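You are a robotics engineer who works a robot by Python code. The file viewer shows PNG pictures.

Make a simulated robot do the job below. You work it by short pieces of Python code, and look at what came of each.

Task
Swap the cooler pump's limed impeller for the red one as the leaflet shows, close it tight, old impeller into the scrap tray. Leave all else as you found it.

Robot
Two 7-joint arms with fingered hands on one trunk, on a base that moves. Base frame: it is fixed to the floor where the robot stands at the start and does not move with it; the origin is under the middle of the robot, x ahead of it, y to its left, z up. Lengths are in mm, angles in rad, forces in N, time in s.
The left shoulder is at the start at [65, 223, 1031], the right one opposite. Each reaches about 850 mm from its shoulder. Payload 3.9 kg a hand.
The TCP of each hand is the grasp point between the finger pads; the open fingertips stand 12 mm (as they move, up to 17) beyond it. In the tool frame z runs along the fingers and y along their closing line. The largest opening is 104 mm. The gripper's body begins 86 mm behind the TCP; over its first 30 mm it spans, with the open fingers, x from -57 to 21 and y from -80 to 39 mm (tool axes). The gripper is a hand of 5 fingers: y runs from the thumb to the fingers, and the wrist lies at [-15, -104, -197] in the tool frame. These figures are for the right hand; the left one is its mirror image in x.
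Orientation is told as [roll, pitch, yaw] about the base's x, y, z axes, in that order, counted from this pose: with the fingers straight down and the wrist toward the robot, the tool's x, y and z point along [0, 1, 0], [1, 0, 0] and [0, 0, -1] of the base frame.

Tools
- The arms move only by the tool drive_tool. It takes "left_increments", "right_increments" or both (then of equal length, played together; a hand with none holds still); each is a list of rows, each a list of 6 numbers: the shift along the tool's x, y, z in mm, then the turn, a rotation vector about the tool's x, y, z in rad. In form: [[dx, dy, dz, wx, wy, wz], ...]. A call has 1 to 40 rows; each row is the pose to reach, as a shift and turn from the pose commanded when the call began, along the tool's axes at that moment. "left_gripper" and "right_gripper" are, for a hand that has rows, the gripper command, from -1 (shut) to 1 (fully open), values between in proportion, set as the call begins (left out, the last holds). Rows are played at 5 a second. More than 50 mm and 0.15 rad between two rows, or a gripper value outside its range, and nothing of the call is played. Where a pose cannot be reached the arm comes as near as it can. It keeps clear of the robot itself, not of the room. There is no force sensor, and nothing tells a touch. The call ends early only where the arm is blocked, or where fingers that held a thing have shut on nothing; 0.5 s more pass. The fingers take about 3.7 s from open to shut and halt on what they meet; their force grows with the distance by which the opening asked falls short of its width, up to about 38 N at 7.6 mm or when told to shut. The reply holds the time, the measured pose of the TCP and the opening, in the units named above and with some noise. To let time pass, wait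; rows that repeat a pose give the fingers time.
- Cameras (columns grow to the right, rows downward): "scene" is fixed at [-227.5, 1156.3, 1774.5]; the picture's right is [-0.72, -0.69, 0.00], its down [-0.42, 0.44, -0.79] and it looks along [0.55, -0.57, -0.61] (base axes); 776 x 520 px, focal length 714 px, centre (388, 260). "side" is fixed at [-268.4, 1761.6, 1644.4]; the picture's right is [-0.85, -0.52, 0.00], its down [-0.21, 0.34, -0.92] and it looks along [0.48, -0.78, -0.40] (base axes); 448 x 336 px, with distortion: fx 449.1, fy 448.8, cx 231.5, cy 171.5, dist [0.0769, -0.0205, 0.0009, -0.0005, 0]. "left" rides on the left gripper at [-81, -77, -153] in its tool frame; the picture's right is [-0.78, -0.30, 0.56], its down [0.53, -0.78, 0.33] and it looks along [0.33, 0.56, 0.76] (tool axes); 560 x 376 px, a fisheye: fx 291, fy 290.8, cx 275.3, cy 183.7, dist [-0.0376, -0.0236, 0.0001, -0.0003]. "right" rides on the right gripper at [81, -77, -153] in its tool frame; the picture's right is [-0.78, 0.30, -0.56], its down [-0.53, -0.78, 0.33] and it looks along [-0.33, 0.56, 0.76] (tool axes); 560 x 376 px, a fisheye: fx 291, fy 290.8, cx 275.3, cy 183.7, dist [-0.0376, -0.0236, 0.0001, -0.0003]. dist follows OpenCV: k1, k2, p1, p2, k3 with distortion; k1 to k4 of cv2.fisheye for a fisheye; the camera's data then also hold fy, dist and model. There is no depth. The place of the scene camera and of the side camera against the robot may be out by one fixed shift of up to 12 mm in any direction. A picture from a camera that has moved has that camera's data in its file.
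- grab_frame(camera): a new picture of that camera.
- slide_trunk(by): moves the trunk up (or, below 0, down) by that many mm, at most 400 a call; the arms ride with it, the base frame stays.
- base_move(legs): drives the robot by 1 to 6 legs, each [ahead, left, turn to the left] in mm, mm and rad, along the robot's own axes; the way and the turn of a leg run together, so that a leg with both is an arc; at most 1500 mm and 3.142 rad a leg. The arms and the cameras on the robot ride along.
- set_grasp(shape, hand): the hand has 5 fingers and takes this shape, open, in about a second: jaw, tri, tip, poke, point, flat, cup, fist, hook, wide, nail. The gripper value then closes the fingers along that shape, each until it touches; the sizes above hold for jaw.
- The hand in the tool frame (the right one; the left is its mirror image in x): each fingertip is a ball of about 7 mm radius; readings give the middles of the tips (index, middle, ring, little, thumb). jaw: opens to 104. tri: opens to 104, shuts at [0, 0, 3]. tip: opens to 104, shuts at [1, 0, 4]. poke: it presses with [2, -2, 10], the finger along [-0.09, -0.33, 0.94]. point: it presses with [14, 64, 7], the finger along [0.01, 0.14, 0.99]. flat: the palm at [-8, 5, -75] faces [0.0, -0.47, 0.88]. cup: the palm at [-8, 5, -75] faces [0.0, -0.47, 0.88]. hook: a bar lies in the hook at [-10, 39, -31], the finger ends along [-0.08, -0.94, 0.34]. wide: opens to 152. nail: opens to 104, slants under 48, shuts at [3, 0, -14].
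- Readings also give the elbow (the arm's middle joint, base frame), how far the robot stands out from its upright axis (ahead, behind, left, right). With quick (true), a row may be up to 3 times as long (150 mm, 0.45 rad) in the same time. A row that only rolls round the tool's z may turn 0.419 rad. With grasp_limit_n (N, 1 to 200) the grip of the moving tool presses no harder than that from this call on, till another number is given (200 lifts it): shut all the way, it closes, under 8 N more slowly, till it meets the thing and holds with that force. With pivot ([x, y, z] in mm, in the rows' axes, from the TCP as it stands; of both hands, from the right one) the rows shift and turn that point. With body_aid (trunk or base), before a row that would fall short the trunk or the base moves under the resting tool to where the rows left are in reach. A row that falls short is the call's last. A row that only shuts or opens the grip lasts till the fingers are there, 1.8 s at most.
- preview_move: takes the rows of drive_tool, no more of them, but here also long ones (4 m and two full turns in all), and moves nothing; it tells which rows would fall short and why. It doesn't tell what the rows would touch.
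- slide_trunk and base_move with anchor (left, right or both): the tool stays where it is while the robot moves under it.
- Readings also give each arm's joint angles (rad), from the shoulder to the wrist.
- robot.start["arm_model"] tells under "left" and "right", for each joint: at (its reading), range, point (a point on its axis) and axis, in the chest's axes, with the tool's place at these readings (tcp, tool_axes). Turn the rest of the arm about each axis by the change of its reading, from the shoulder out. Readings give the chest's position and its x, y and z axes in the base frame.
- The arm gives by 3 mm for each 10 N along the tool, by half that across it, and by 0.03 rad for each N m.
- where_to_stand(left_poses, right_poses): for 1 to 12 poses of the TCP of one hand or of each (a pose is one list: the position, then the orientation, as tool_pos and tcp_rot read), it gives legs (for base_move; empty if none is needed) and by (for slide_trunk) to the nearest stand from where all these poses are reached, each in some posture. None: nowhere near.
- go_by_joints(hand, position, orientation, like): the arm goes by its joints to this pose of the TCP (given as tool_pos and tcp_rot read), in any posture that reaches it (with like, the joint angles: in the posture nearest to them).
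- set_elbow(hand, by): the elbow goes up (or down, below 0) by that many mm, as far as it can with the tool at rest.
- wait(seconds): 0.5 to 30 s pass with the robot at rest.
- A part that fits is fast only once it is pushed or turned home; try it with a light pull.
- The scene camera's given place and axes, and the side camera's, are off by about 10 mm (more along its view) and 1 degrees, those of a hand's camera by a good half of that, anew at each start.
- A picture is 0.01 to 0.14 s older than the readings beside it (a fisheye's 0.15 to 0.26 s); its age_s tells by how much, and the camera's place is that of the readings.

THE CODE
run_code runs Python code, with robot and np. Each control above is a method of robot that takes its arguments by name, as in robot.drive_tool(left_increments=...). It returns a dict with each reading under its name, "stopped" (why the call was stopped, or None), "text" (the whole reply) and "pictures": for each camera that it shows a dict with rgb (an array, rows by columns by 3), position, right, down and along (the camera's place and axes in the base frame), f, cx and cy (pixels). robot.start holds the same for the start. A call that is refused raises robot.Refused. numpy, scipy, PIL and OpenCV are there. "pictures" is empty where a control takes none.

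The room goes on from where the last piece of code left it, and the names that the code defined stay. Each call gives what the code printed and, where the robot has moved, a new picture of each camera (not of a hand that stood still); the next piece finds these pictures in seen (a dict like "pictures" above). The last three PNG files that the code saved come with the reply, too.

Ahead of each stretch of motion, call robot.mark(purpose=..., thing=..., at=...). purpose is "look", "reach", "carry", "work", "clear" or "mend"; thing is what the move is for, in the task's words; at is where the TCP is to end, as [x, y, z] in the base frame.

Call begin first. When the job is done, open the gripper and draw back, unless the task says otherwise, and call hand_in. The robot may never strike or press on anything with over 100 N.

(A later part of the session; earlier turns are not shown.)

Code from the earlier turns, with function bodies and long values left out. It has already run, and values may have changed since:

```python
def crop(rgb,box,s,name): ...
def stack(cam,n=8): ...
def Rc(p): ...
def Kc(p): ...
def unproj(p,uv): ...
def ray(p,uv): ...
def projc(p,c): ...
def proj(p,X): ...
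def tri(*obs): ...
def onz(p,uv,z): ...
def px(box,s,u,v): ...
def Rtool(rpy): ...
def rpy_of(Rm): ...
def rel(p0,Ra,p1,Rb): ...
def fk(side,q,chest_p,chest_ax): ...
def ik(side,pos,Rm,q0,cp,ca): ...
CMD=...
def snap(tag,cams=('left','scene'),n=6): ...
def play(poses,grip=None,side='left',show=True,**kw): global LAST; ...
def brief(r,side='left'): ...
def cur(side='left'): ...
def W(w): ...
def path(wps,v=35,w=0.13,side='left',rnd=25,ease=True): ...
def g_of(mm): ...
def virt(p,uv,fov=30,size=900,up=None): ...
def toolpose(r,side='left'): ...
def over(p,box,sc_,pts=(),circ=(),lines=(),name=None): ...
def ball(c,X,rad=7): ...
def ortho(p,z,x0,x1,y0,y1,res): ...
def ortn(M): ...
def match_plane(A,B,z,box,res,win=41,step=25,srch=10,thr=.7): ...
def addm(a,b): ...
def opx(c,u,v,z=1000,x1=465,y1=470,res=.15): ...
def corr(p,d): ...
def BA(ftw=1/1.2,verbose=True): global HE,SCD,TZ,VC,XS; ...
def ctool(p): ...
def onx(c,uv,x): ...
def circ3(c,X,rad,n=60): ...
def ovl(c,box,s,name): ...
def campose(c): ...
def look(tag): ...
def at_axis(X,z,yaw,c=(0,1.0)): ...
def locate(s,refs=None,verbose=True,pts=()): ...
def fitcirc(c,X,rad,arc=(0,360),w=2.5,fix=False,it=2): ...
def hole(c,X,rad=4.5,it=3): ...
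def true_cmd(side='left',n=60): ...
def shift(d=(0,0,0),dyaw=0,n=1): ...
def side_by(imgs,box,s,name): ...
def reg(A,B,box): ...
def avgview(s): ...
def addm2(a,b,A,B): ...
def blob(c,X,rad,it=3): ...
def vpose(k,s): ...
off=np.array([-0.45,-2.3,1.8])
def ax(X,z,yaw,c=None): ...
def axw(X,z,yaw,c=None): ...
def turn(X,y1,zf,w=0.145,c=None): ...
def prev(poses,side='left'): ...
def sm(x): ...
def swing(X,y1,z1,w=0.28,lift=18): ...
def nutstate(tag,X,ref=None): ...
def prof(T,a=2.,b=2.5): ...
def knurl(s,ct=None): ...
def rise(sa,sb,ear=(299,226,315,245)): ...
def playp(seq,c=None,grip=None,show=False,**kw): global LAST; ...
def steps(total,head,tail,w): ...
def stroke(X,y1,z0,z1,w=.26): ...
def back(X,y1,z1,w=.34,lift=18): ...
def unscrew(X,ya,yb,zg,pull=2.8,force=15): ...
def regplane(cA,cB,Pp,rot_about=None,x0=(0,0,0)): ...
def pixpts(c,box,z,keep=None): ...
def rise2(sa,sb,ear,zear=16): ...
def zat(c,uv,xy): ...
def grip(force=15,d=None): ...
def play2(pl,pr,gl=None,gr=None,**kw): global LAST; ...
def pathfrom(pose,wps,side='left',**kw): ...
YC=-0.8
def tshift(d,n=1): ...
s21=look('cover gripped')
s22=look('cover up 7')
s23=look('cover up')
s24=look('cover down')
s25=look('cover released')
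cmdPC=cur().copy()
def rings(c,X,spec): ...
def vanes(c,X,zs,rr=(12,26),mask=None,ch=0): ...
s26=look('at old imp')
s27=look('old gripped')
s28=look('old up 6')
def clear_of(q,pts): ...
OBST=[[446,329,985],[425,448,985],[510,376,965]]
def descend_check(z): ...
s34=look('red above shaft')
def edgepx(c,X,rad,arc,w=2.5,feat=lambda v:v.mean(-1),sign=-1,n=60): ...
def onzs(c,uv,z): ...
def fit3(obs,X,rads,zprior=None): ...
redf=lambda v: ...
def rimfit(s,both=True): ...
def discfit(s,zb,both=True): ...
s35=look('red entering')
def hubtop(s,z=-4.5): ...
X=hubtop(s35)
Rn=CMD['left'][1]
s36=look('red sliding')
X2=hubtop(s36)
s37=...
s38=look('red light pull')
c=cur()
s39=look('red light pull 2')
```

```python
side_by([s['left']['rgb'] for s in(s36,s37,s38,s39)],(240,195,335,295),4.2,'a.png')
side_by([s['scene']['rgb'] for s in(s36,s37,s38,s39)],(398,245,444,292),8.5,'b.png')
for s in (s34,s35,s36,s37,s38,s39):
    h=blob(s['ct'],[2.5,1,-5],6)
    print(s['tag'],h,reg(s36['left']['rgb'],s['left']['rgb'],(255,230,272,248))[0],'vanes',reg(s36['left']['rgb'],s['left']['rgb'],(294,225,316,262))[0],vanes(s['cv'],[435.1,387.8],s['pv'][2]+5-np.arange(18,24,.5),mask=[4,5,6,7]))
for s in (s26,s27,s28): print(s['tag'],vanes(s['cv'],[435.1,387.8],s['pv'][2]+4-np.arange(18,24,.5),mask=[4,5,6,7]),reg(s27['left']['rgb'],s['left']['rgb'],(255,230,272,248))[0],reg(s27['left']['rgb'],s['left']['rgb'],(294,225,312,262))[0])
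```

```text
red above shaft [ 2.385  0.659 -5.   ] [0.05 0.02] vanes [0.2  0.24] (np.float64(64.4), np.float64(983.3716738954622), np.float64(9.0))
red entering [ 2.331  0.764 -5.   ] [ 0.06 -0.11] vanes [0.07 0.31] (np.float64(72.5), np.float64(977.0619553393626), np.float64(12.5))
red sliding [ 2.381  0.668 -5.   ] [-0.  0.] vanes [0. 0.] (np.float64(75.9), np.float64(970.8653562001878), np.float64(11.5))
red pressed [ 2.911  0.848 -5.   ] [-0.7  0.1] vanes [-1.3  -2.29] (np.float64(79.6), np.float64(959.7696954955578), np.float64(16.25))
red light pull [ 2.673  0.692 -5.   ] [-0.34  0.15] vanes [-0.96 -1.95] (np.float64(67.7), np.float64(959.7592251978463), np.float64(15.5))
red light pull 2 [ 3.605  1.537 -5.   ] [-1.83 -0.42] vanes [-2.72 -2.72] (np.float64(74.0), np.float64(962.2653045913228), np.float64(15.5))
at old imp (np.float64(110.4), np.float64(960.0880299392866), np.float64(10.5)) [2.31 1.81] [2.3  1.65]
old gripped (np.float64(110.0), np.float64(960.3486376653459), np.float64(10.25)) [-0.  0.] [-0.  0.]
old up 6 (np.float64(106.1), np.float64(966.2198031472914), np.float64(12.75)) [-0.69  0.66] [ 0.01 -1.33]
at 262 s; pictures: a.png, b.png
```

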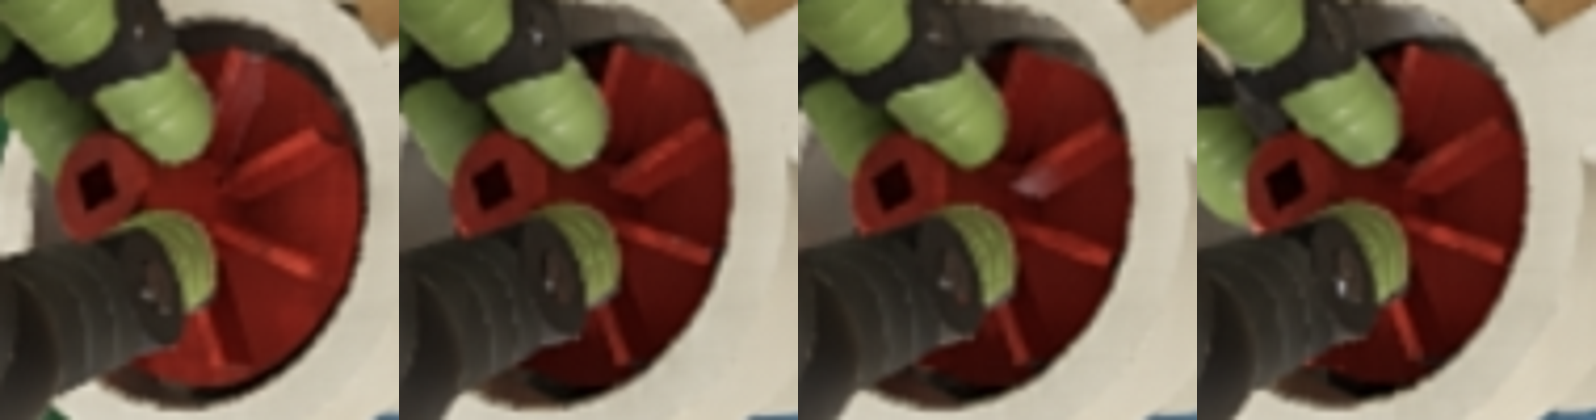

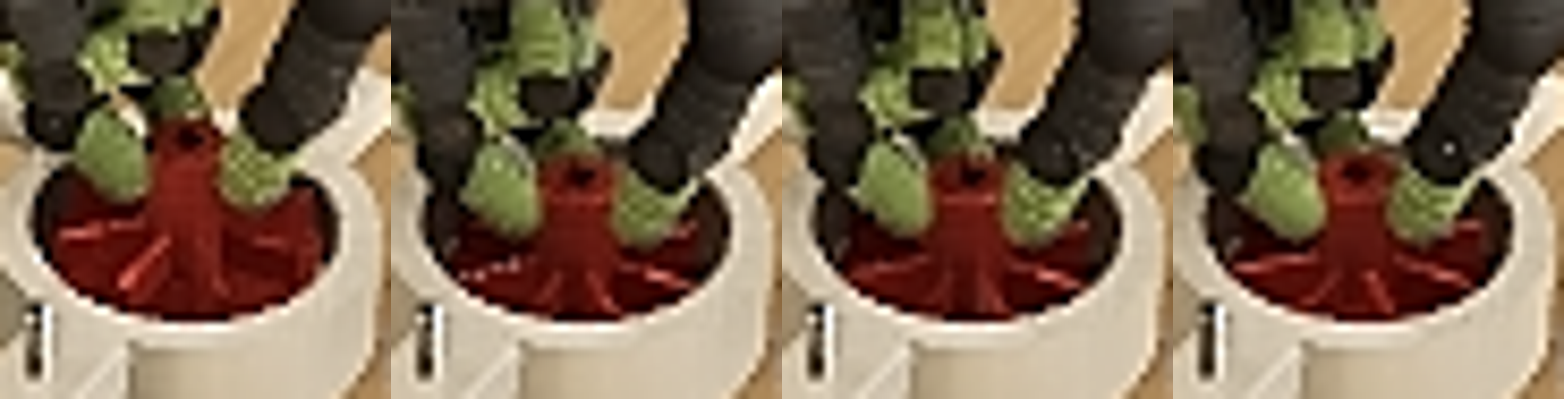

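```python
c=cur();r=play([(c[:3]+[0,0,-1.0],Rn)]*2+[(c[:3]+[-.4,.6,-1.0],Rtool([0,0,c[5]+a])) for a in(.03,.06,.06)],grip=g_of(20))
s40=look('red free');locate(s40);Xf=hubtop(s40);print(vanes(s40['cv'],[435.1,387.8],np.arange(957,963,.5)))
r=play(shift(),grip=-1,grasp_limit_n=13)
s41=look('red regripped');locate(s41);Xg=hubtop(s41);print(vanes(s41['cv'],[435.1,387.8],np.arange(957,963,.5),mask=[4,5,6,7]))
side_by([s['left']['rgb'] for s in(s26,s40,s41)],(230,185,345,300),4.6,'a.png')
side_by([s['scene']['rgb'] for s in(s26,s40,s41)],(398,245,444,292),11,'b.png')
```

```text
t 263.8 pos [434.6, 386.7, 976.4] rot [-0.002, 0.004, 0.341] cmd [434.8 388.2 975.4] [0.    0.    0.344] open 19.1
   tips [[-8.2, 17.6, 4.0], [9.2, 17.3, 3.6], [25.8, -6.9, -57.2], [35.7, -7.9, -63.4], [0.2, -16.8, 2.9]] q [2.524, 1.447, -1.847, 2.159, 1.358, -1.583, 0.998]
red free campose [436.12 386.39 976.1 ] [0.001 0.001 0.342] err [ 1.3  -1.83  0.68]
n floor 82 table 255 med 0.17 vis pose [434.98 385.97 976.01] [-0.     0.002  0.343] vis-cmd [ 0.17 -2.25  0.59] vis-campose [-1.14 -0.42 -0.09]
hub in tool [ 1.568  0.473 -4.5  ] world [434.91  387.614 980.506] tri (array([434.879, 387.655, 980.396]), [0.1, 0.1])
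(np.float64(100.5), np.float64(959.0), np.float64(13.5))
t 265.1 pos [434.5, 386.7, 976.5] rot [-0.002, 0.004, 0.341] cmd [434.8 388.2 975.4] [0.    0.    0.344] open 6.9
   tips [[-9.4, 10.2, 4.1], [9.5, 13.7, 5.2], [25.1, -6.7, -59.9], [35.8, -6.8, -66.2], [-1.1, -13.5, 2.6]] q [2.524, 1.447, -1.847, 2.159, 1.358, -1.583, 0.998]
red regripped campose [436.01 386.3  976.23] [0.001 0.    0.342] err [ 1.19 -1.92  0.82]
n floor 78 table 265 med 0.15 vis pose [434.96 385.73 975.91] [-0.     0.002  0.342] vis-cmd [ 0.15 -2.49  0.5 ] vis-campose [-1.05 -0.58 -0.32]
hub in tool [ 1.885  0.815 -4.5  ] world [435.108 387.78  980.411] tri (array([434.964, 387.626, 980.532]), [0.1, 0.1])
(np.float64(92.9), np.float64(959.5), np.float64(15.75))
at 265 s; pictures: scene, left, side, a.png, b.png
```

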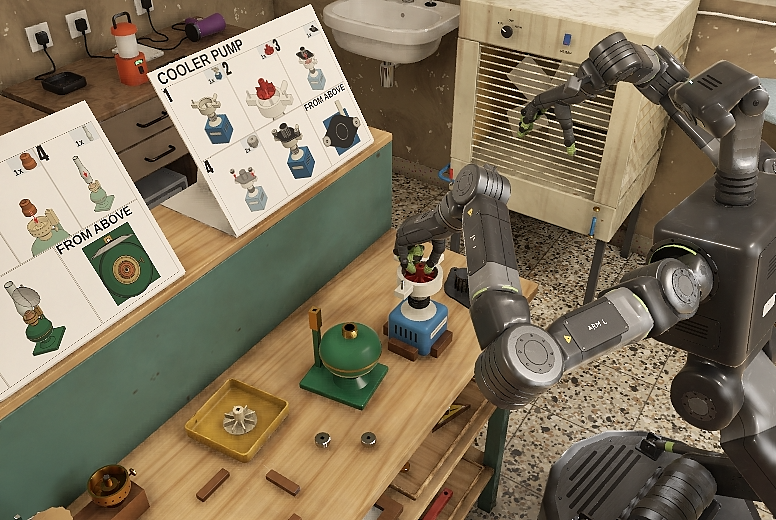

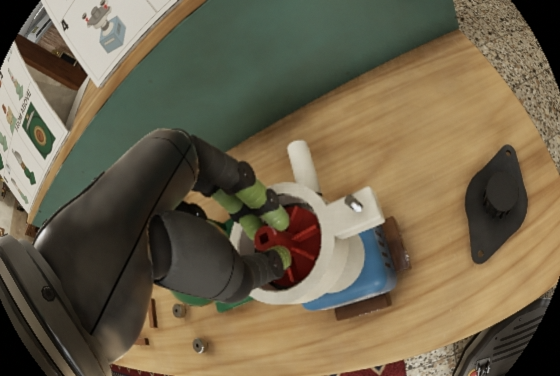

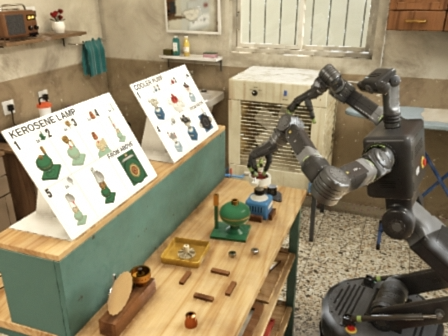

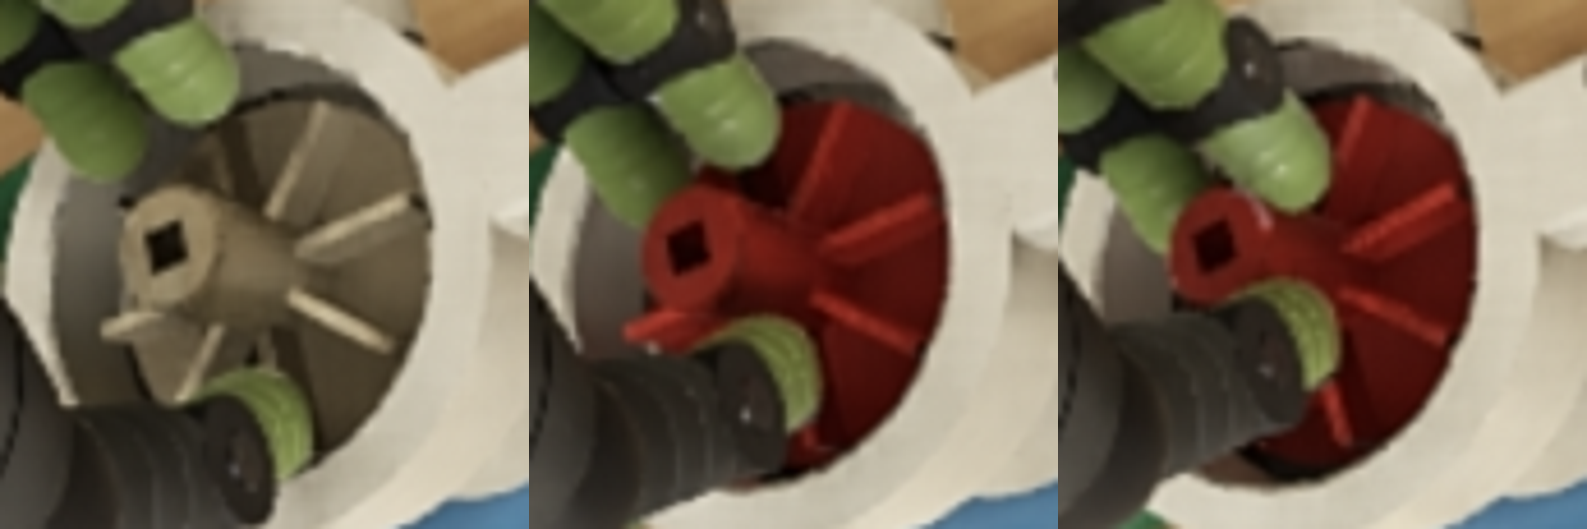

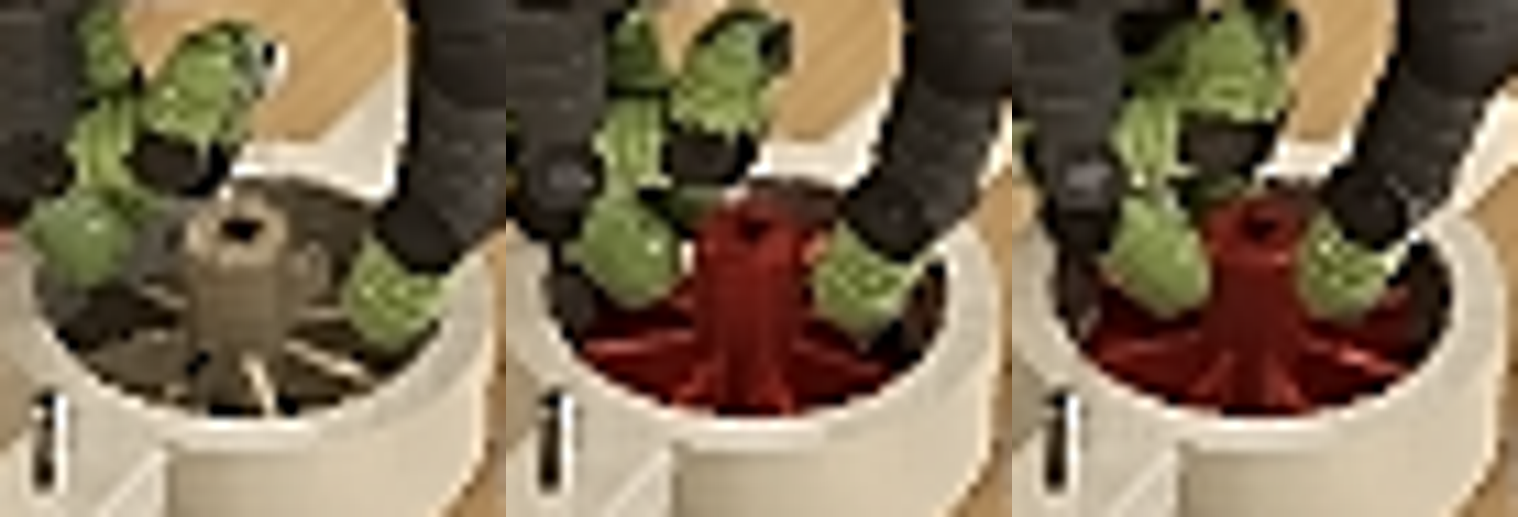

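```python
GH=np.array([1.9,.8]);p0,Ra=CMD['left'];H0=p0+off+Ra@np.r_[GH,0];y0=cur()[5];y1=y0-.085
r=play([ax(H0,H0[2]+z,y0+(y1-y0)*k,GH) for z,k in((2,.25),(7,.6),(14,.9),(19.5,1),(21.5,1),(21.55,1))])
s42=look('red clear');cc=locate(s42);Xc=hubtop(s42);print(vanes(cc,Xc,Xc[2]-np.arange(18,24,.5),mask=[4,5,6,7]))
print('rim',rimfit(s42),'disc',discfit(s42,Xc[2]-33.5))
side_by([s41['left']['rgb'],s42['left']['rgb']],(220,170,350,300),5.5,'a.png')
```

```text
t 266.4 pos [433.8, 386.1, 998.1] rot [-0.001, 0.003, 0.261] cmd [434.6 388.2 997. ] [0.    0.    0.259] open 7.4
   tips [[-9.4, 10.2, 4.1], [7.5, 12.6, 3.7], [25.1, -5.3, -65.6], [37.9, -5.9, -71.0], [0.0, -13.3, 2.6]] q [2.546, 1.436, -1.801, 2.114, 1.424, -1.59, 0.888]
red clear campose [434.3  386.49 999.32] [0.001 0.001 0.263] err [-0.34 -1.74  2.36]
n floor 119 table 282 med 0.15 vis pose [434.69 386.26 997.27] [0.    0.001 0.262] vis-cmd [ 0.05 -1.98  0.3 ] vis-campose [ 0.39 -0.24 -2.06]
hub in tool [ 1.493  0.644 -4.5  ] world [ 434.935  387.866 1001.769] tri (array([ 435.124,  387.708, 1002.311]), [0.4, 0.4])
(np.float64(64.3), np.float64(981.3112362905798), np.float64(9.25))
rim (array([435.18, 387.64, 966.78,  33.19]), np.float64(0.17)) disc (array([434.9 , 387.37, 970.55,  28.89]), np.float64(0.11))
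at 266 s; pictures: scene, left, side, a.png
```

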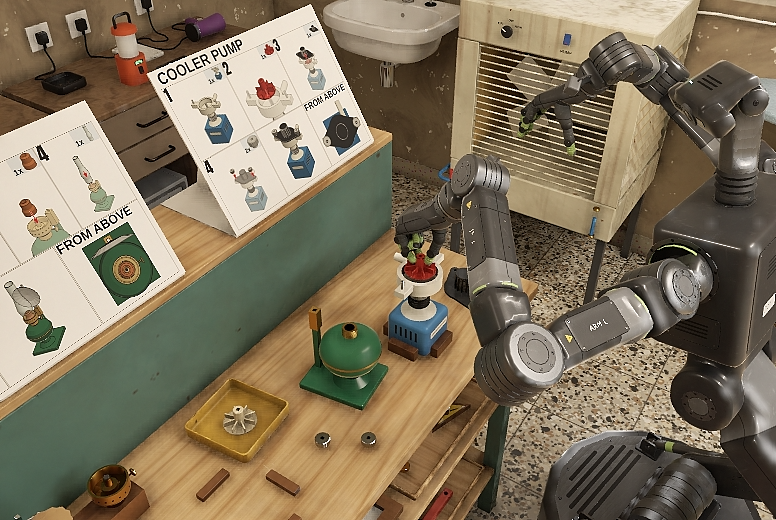

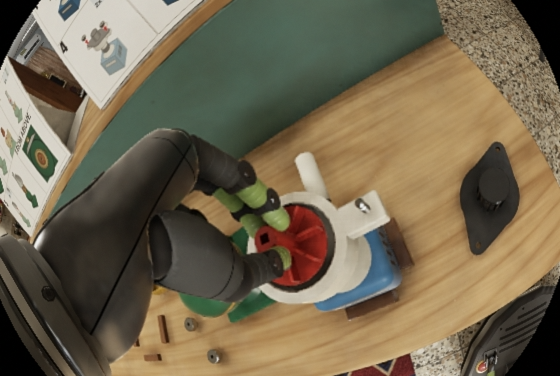

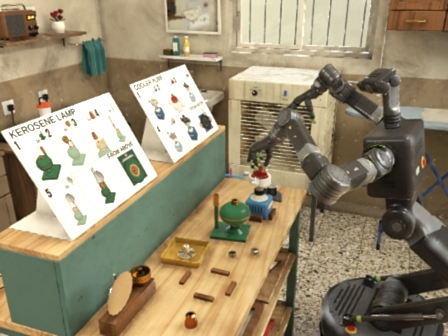

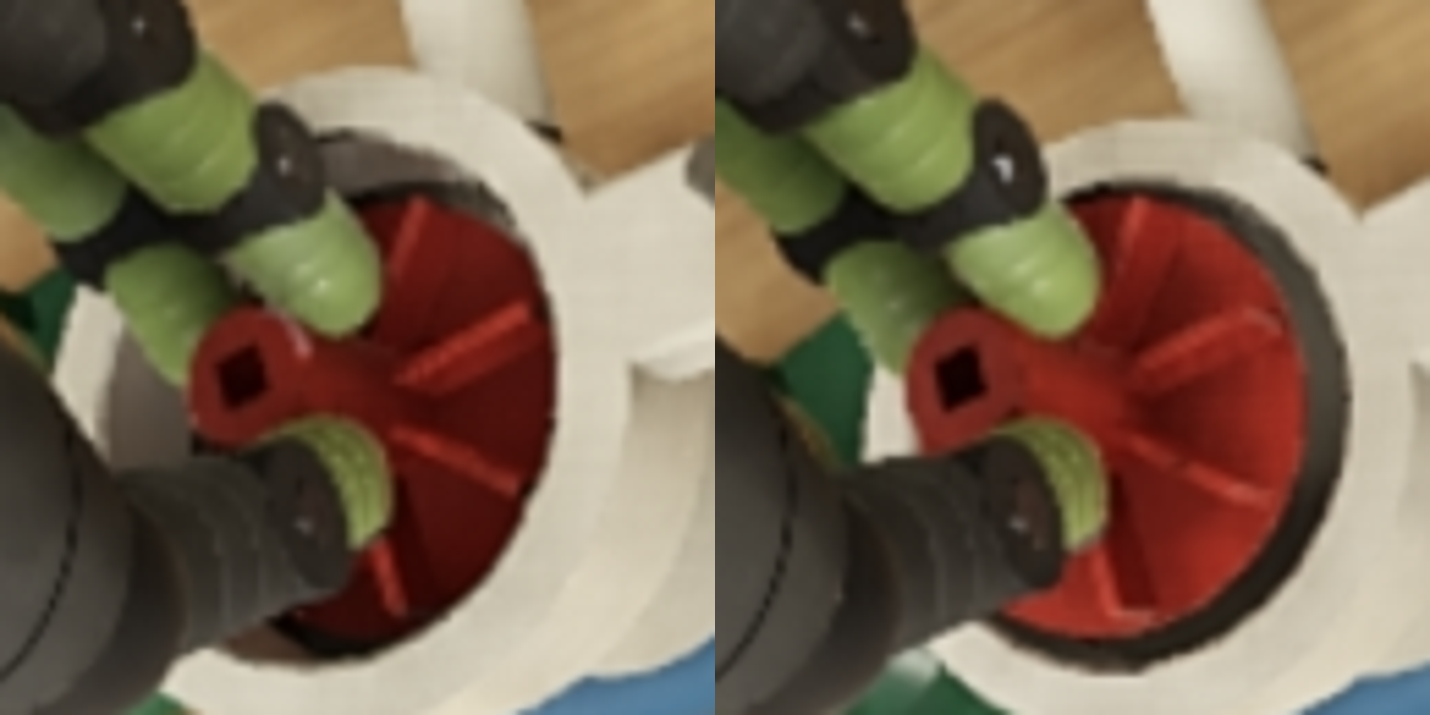

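```python
c=cur();Rn=Rtool([0,0,c[5]+.012])
r=play([(c[:3]+[.2,.2,-z],Rn) for z in(1.5,3,5,7.5,9,9.05)])
s43=look('red entering 2');locate(s43);Xe=hubtop(s43)
assert Xc[2]-Xe[2]>7.3
dz=Xe[2]-980.3;c=cur()
r=play([(c[:3]+[0,0,-z],Rn) for z in(3,8,dz-1.5,dz+1,dz+3,dz+4.5,dz+5.5,dz+5.55)])
s44=look('red pressed 2');locate(s44);Xp_=hubtop(s44);print(vanes(s44['cv'],[435.1,387.8],np.arange(957,963,.5),mask=[4,5,6,7]))
side_by([s43['left']['rgb'],s44['left']['rgb']],(220,170,350,300),5.5,'a.png')
side_by([s['scene']['rgb'] for s in(s27,s44)],(398,245,444,292),14,'b.png')
```

```text
t 268.1 pos [433.9, 387.6, 989.6] rot [-0.002, 0.005, 0.27] cmd [434.8 388.4 987.9] [0.    0.    0.271] open 7.4
   tips [[-9.4, 10.2, 4.1], [7.5, 12.6, 3.7], [25.1, -5.3, -65.6], [37.9, -5.9, -71.0], [0.0, -13.3, 2.6]] q [2.527, 1.449, -1.808, 2.129, 1.405, -1.576, 0.904]
red entering 2 campose [434.4  386.74 988.3 ] [-0.001  0.002  0.271] err [-0.45 -1.7   0.39]
n floor 115 table 252 med 0.15 vis pose [433.96 385.74 988.79] [0.    0.002 0.271] vis-cmd [-0.88 -2.7   0.88] vis-campose [-0.44 -1.    0.49]
hub in tool [ 1.531  0.652 -4.5  ] world [434.19  387.391 993.291] tri (array([434.083, 387.238, 993.474]), [0.0, 0.0])
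t 269.7 pos [433.1, 386.1, 974.3] rot [-0.003, -0.002, 0.269] cmd [434.8 388.4 969.2] [0.    0.    0.271] open 8.0
   tips [[-9.7, 9.2, 4.0], [8.8, 13.0, 3.4], [24.0, -4.8, -64.5], [37.9, -5.9, -71.0], [0.0, -13.3, 2.6]] q [2.494, 1.47, -1.817, 2.154, 1.372, -1.543, 0.915]
red pressed 2 campose [434.53 385.32 973.64] [-0.002 -0.004  0.271] err [-0.31 -3.12  4.45]
n floor 105 table 265 med 0.16 vis pose [434.44 385.62 974.81] [-0.001 -0.002  0.271] vis-cmd [-0.41 -2.82  5.62] vis-campose [-0.1   0.3   1.17]
hub in tool [ 2.59  1.49 -4.5 ] world [435.166 388.514 979.313] tri (array([434.967, 387.887, 980.325]), [0.1, 0.1])
(np.float64(87.2), np.float64(959.5), np.float64(9.5))
at 270 s; pictures: scene, left, side, a.png, b.png
```

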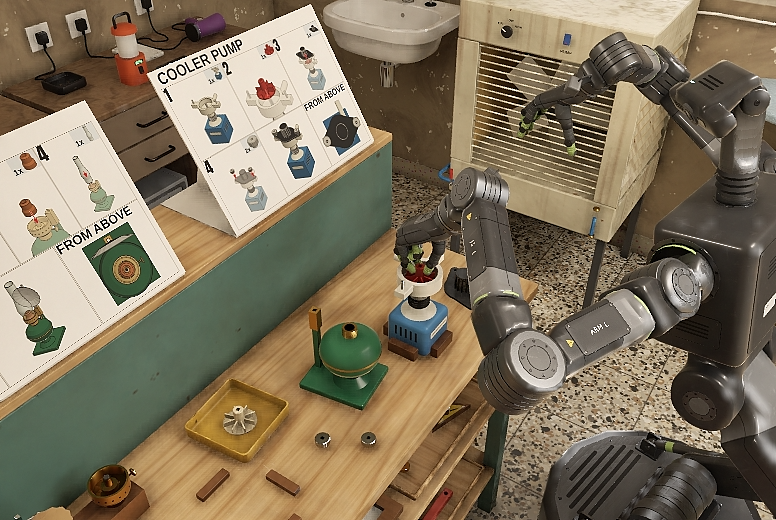

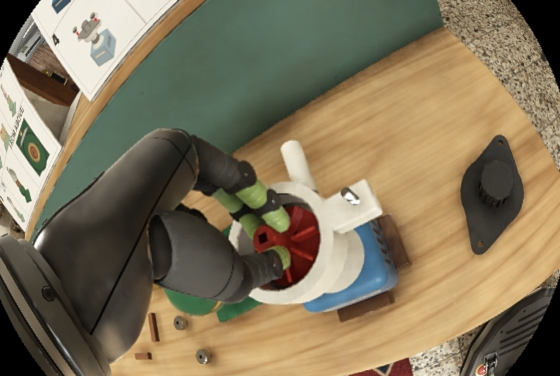

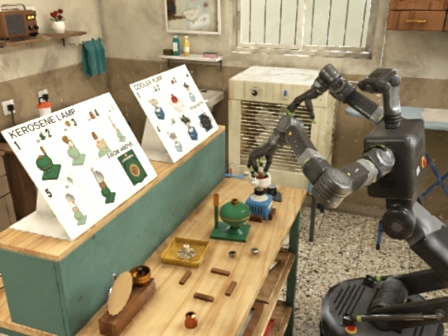

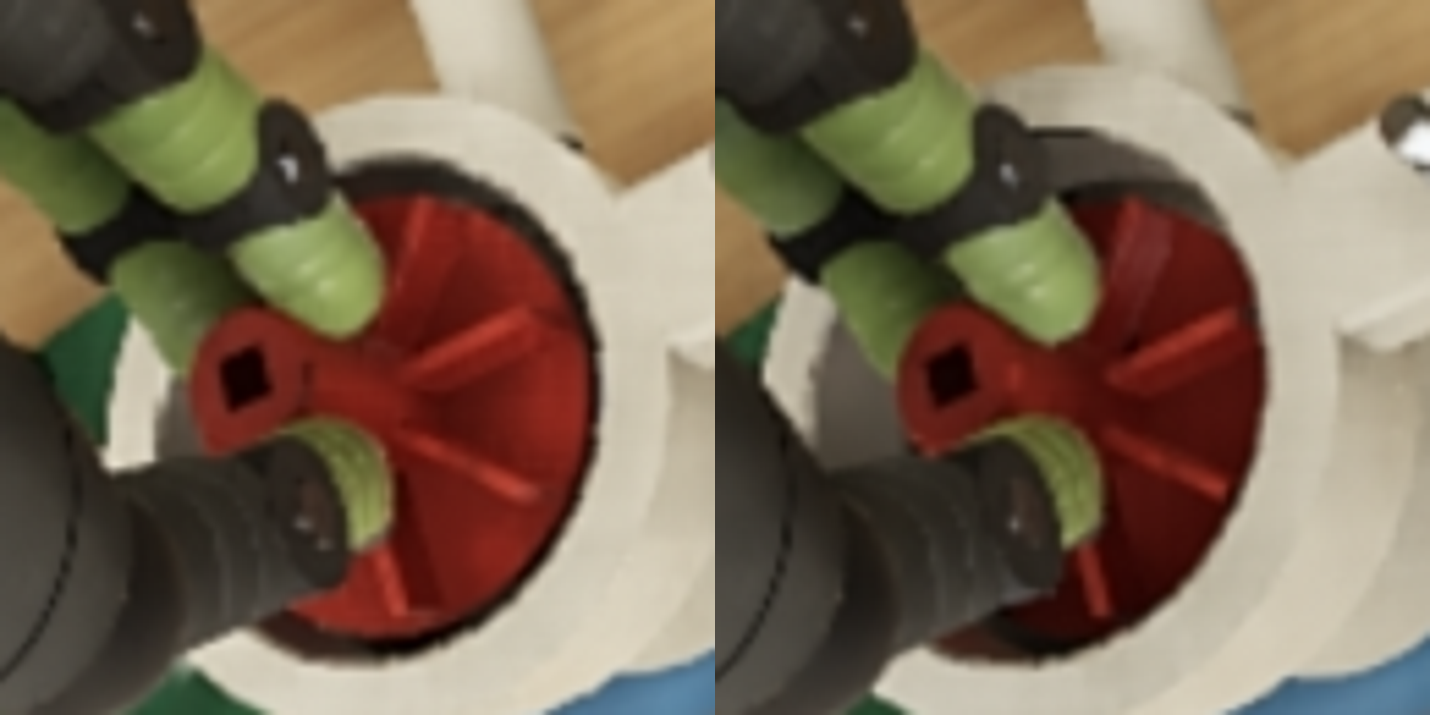

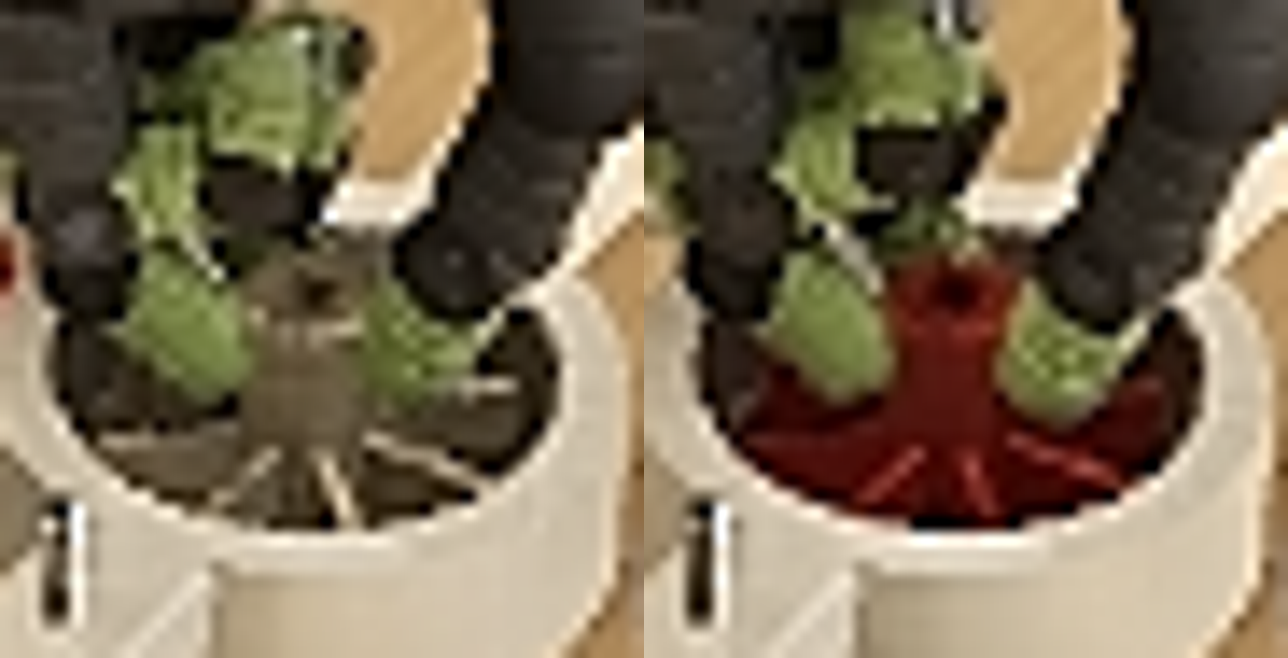

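```python
robot.mark(purpose='clear',thing='red impeller',at=[435,386,1020])
c=cur();r=play([(c[:3]+[0,0,z],Rn) for z in(3,4.5,5,5.2,5.3)],grip=g_of(30),show=False)
s45=look('red released');locate(s45);hubtop(s45);print(vanes(s45['cv'],[435.1,387.8],np.arange(957,963,.5)),r['left_opening']);assert r['left_opening']>20
robot.mark(purpose='reach',thing='cover of the cooler pump',at=[466,207,833])
p0,Ra=CMD['left'];ps=[(p0+[0,0,10],Ra),(p0+[0,0,30],Ra)]
tgt=cmdPC[:3]
ps+=pathfrom(ps[-1],[list(p0[:2]+[2,-12])+[1032,.25],[464,240,1025,.04],list(tgt[:2])+[950,0],list(tgt[:2])+[875,0]],v=36,w=.145,rnd=45,ease=False)
ps+=[(tgt+[0,0,z],Rtool([0,0,0])) for z in(25,12,4,1,.6)]
print(np.array([np.r_[p,rpy_of(R_)[2]] for p,R_ in ps]).round(1))
t=prev(ps);print(len(ps),t);assert 'every' in t
r=play(ps,grip=g_of(53));print(r['left_elbow'],clear_of(r['left_joint angles'],OBST))
s46=look('at cover 2');locate(s46)
for s in(s21,s24,s25,s46): print(s['tag'],fitcirc(s['ct'],[.5,1.4,-10],19.7,(-20,120)))
side_by([s25['left']['rgb'],s46['left']['rgb']],(200,140,360,360),4.5,'a.png');crop(s46['scene']['rgb'],(385,235,455,310),11,'b.png')
```

```text
red released campose [435.65 386.53 974.88] [-0.     0.003  0.27 ] err [ 0.81 -1.91  0.39]
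n floor 118 table 285 med 0.16 vis pose [434.94 386.01 975.66] [0.    0.003 0.271] vis-cmd [ 0.1  -2.42  1.17] vis-campose [-0.71 -0.51  0.78]
hub in tool [ 2.158  0.749 -4.5  ] world [435.092 388.297 980.161] tri (array([435.289, 388.329, 980.323]), [0.3, 0.3])
(np.float64(132.8), np.float64(960.0), np.float64(10.25)) 28.2
[[ 434.8  388.4  984.5    0.3]
 [ 434.8  388.4 1004.5    0.3]
 [ 438.8  366.7 1028.     0.2]
 [ 445.5  333.  1029.8    0.2]
 [ 452.2  299.2 1028.     0.1]
 [ 458.8  265.6 1024.4    0.1]
 [ 464.1  236.8 1007.1    0. ]
 [ 466.4  220.6  977.1    0. ]
 [ 467.5  211.8  943.8    0. ]
 [ 467.8  209.1  909.5    0. ]
 [ 467.8  209.1  875.     0. ]
 [ 467.8  209.1  855.6    0. ]
 [ 467.8  209.1  842.6    0. ]
 [ 467.8  209.1  834.6    0. ]
 [ 467.8  209.1  831.6    0. ]
 [ 467.8  209.1  831.2    0. ]]
16 every row is in reach
t 274.8 pos [467.3, 207.4, 833.2] rot [0.001, 0.0, -0.004] cmd [467.8 209.1 831.2] [0. 0. 0.] open 50.1
   tips [[-8.9, 32.6, 3.8], [8.3, 32.9, 3.7], [25.0, -6.9, -55.4], [36.4, -8.0, -61.9], [-0.1, -33.9, 3.5]] q [2.149, 1.023, -2.014, 2.299, 0.99, -1.19, 1.417]
[238.0, 491.9, 1095.9] ([133, 164, 212], array([ 240.,  492., 1094.]))
at cover 2 campose [467.39 206.67 832.23] [ 0.001 -0.002 -0.003] err [-0.46 -2.43  1.03]
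n floor 309 table 46 med 0.06 vis pose [464.88 206.18 832.29] [ 0.    -0.001 -0.004] vis-cmd [-2.97 -2.92  1.09] vis-campose [-2.51 -0.5   0.06]
cover gripped (array([  0.362,   0.087, -10.   ]), np.float64(19.82477860482459))
cover down (array([  0.283,  -0.613, -10.   ]), np.float64(19.794212494993484))
cover released (array([  1.138,   0.19 , -10.   ]), np.float64(19.73604908259462))
at cover 2 (array([  1.663,   0.888, -10.   ]), np.float64(19.646255828336294))
at 275 s; pictures: scene, left, side, a.png, b.png
```

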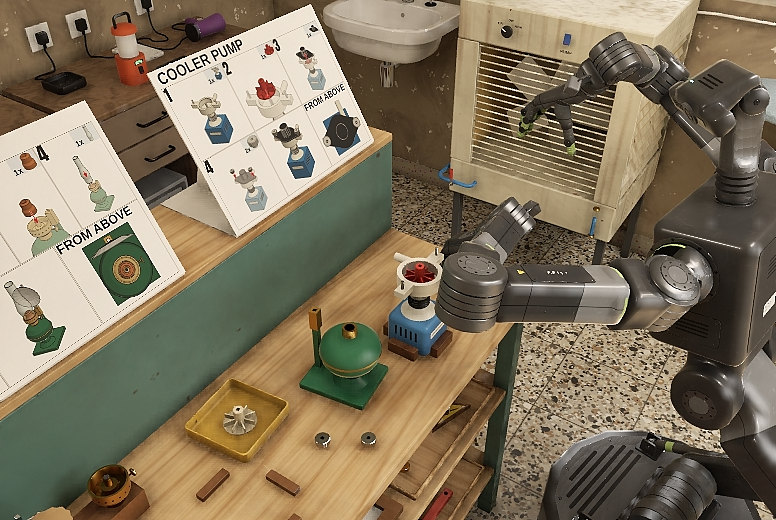

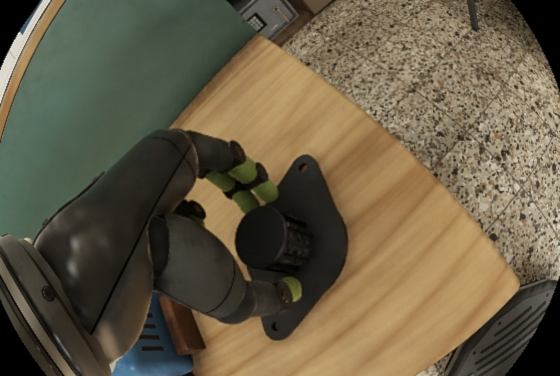

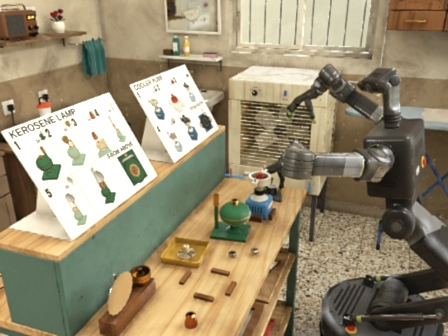

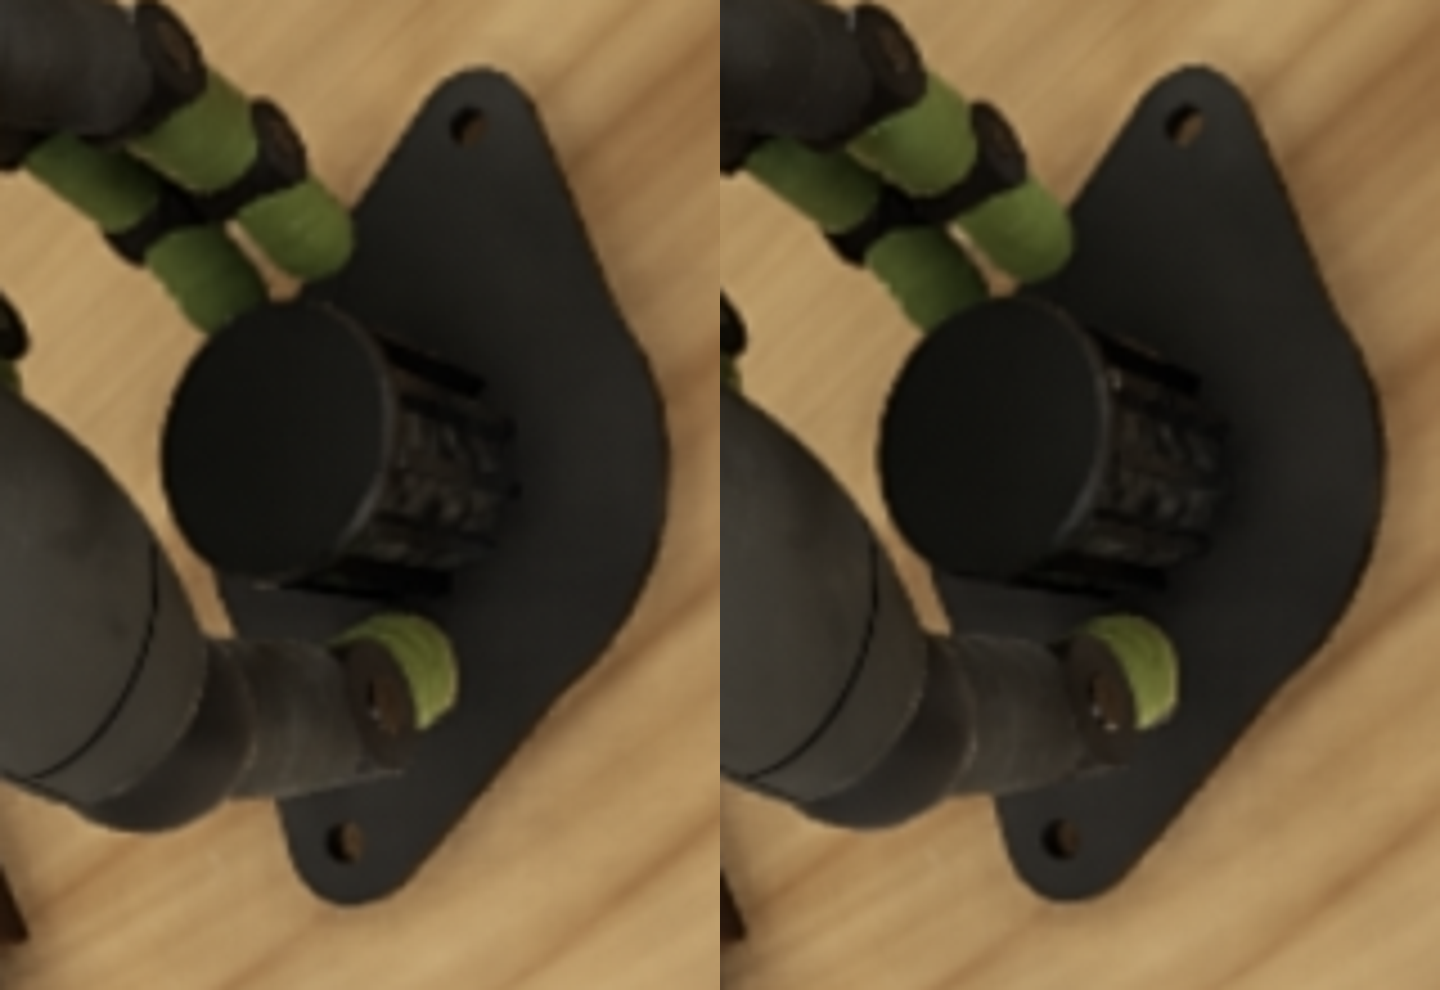

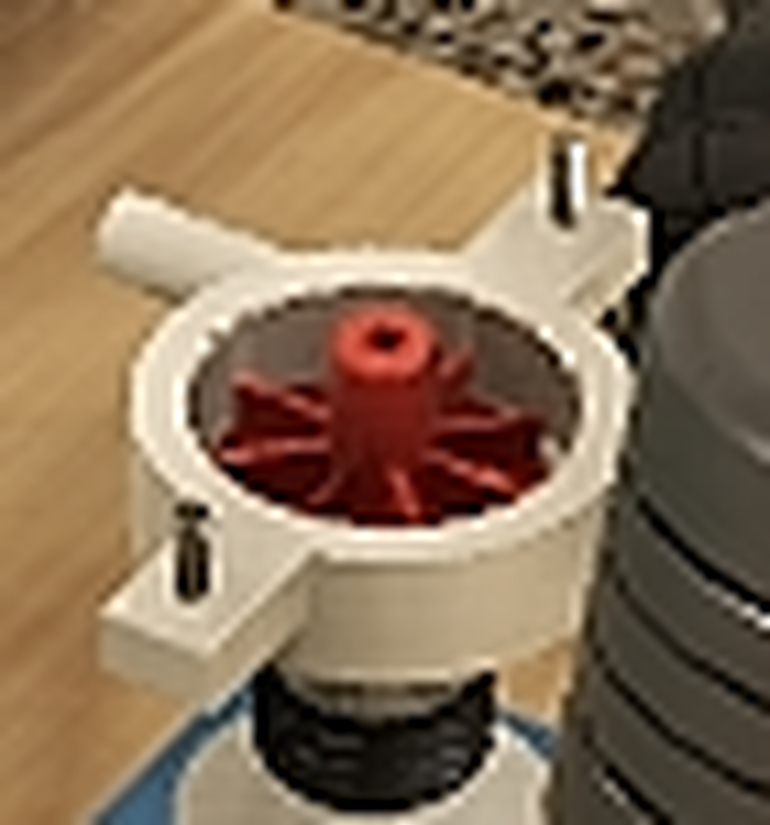

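```python
r=play(tshift([.7,.4,-.3])*2,grip=g_of(44),show=False)
r=play(shift(),grip=-1,grasp_limit_n=15);assert 26<r['left_opening']<38
s47=look('cover gripped 2')
robot.mark(purpose='carry',thing='cover, back onto the pump studs',at=[433,388,1000])
p0,Ra=CMD['left'];ps=[(p0+[0,0,4],Ra),(p0+[0,0,18],Ra)]
seat=s21['cmd'][:3].copy()
ps+=pathfrom(ps[-1],[list(p0[:2])+[965,0],[461,236,1055,-.2],list(seat[:2])+[1052,YC]],v=32,w=.13,rnd=45)[1:]
ps+=[(seat+[0,0,z],Rtool([0,0,YC])) for z in(44,34,27,24,23.5,23.45)]
print(np.array([np.r_[p,rpy_of(R_)[2]] for p,R_ in ps]).round(1))
t=prev(ps);print(len(ps),t);assert 'every' in t
r=play(ps);print(r['left_elbow'])
s48=look('cover hover');cc=locate(s48)
side_by([s22['left']['rgb'],s48['left']['rgb']],(220,140,380,360),4.5,'a.png')
side_by([s47['left']['rgb'],s23['left']['rgb']],(220,140,380,360),3,'c.png')
side_by([s22['scene']['rgb'],s48['scene']['rgb']],(380,230,450,310),10,'b.png')
```

```text
t 277.2 pos [467.7, 207.9, 833.3] rot [0.001, 0.0, -0.004] cmd [468.2 209.8 831.5] [0. 0. 0.] open 32.2
   tips [[-8.3, 21.8, 4.2], [8.6, 22.4, 3.4], [24.8, -6.7, -60.6], [36.9, -7.6, -65.4], [0.3, -22.8, 3.9]] q [2.149, 1.023, -2.014, 2.297, 0.99, -1.19, 1.415]
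cover gripped 2 campose [467.75 207.17 832.31] [ 0.001 -0.002 -0.003] err [-0.5  -2.63  0.81]
[[ 468.2  209.8  835.5    0. ]
 [ 468.2  209.8  849.5    0. ]
 [ 468.2  209.8  887.5    0. ]
 [ 468.2  209.8  919.1    0. ]
 [ 467.8  211.3  950.7   -0. ]
 [ 466.5  216.   982.    -0. ]
 [ 464.4  223.7 1012.6   -0.1]
 [ 460.9  239.  1039.7   -0.2]
 [ 455.5  266.6 1053.2   -0.3]
 [ 449.9  297.7 1053.8   -0.4]
 [ 444.3  328.8 1053.2   -0.6]
 [ 438.7  360.  1052.6   -0.7]
 [ 435.   380.7 1052.2   -0.8]
 [ 433.1  391.1 1052.    -0.8]
 [ 433.1  391.1 1043.2   -0.8]
 [ 433.1  391.1 1033.2   -0.8]
 [ 433.1  391.1 1026.2   -0.8]
 [ 433.1  391.1 1023.2   -0.8]
 [ 433.1  391.1 1022.7   -0.8]
 [ 433.1  391.1 1022.6   -0.8]]
20 every row is in reach
t 281.3 pos [432.6, 390.7, 1025.0] rot [0.0, -0.001, -0.797] cmd [ 433.1  391.1 1022.6] [ 0.   0.  -0.8] open 31.5
   tips [[-8.3, 21.8, 4.2], [9.4, 22.6, 3.8], [24.8, -4.9, -65.0], [37.3, -5.7, -70.8], [0.3, -22.8, 3.9]] q [2.452, 1.433, -1.705, 1.737, 2.033, -1.494, -0.387]
[114.6, 546.8, 1071.4]
cover hover campose [ 432.71  389.49 1023.63] [-0.    -0.004 -0.797] err [-0.38 -1.62  0.98]
n floor 500 table 181 med 0.1 vis pose [ 432.74  389.42 1023.63] [-0.002 -0.004 -0.798] vis-cmd [-0.35 -1.69  0.98] vis-campose [ 0.03 -0.07  0.  ]
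at 281 s; pictures: scene, left, side, a.png, c.png, b.png
```

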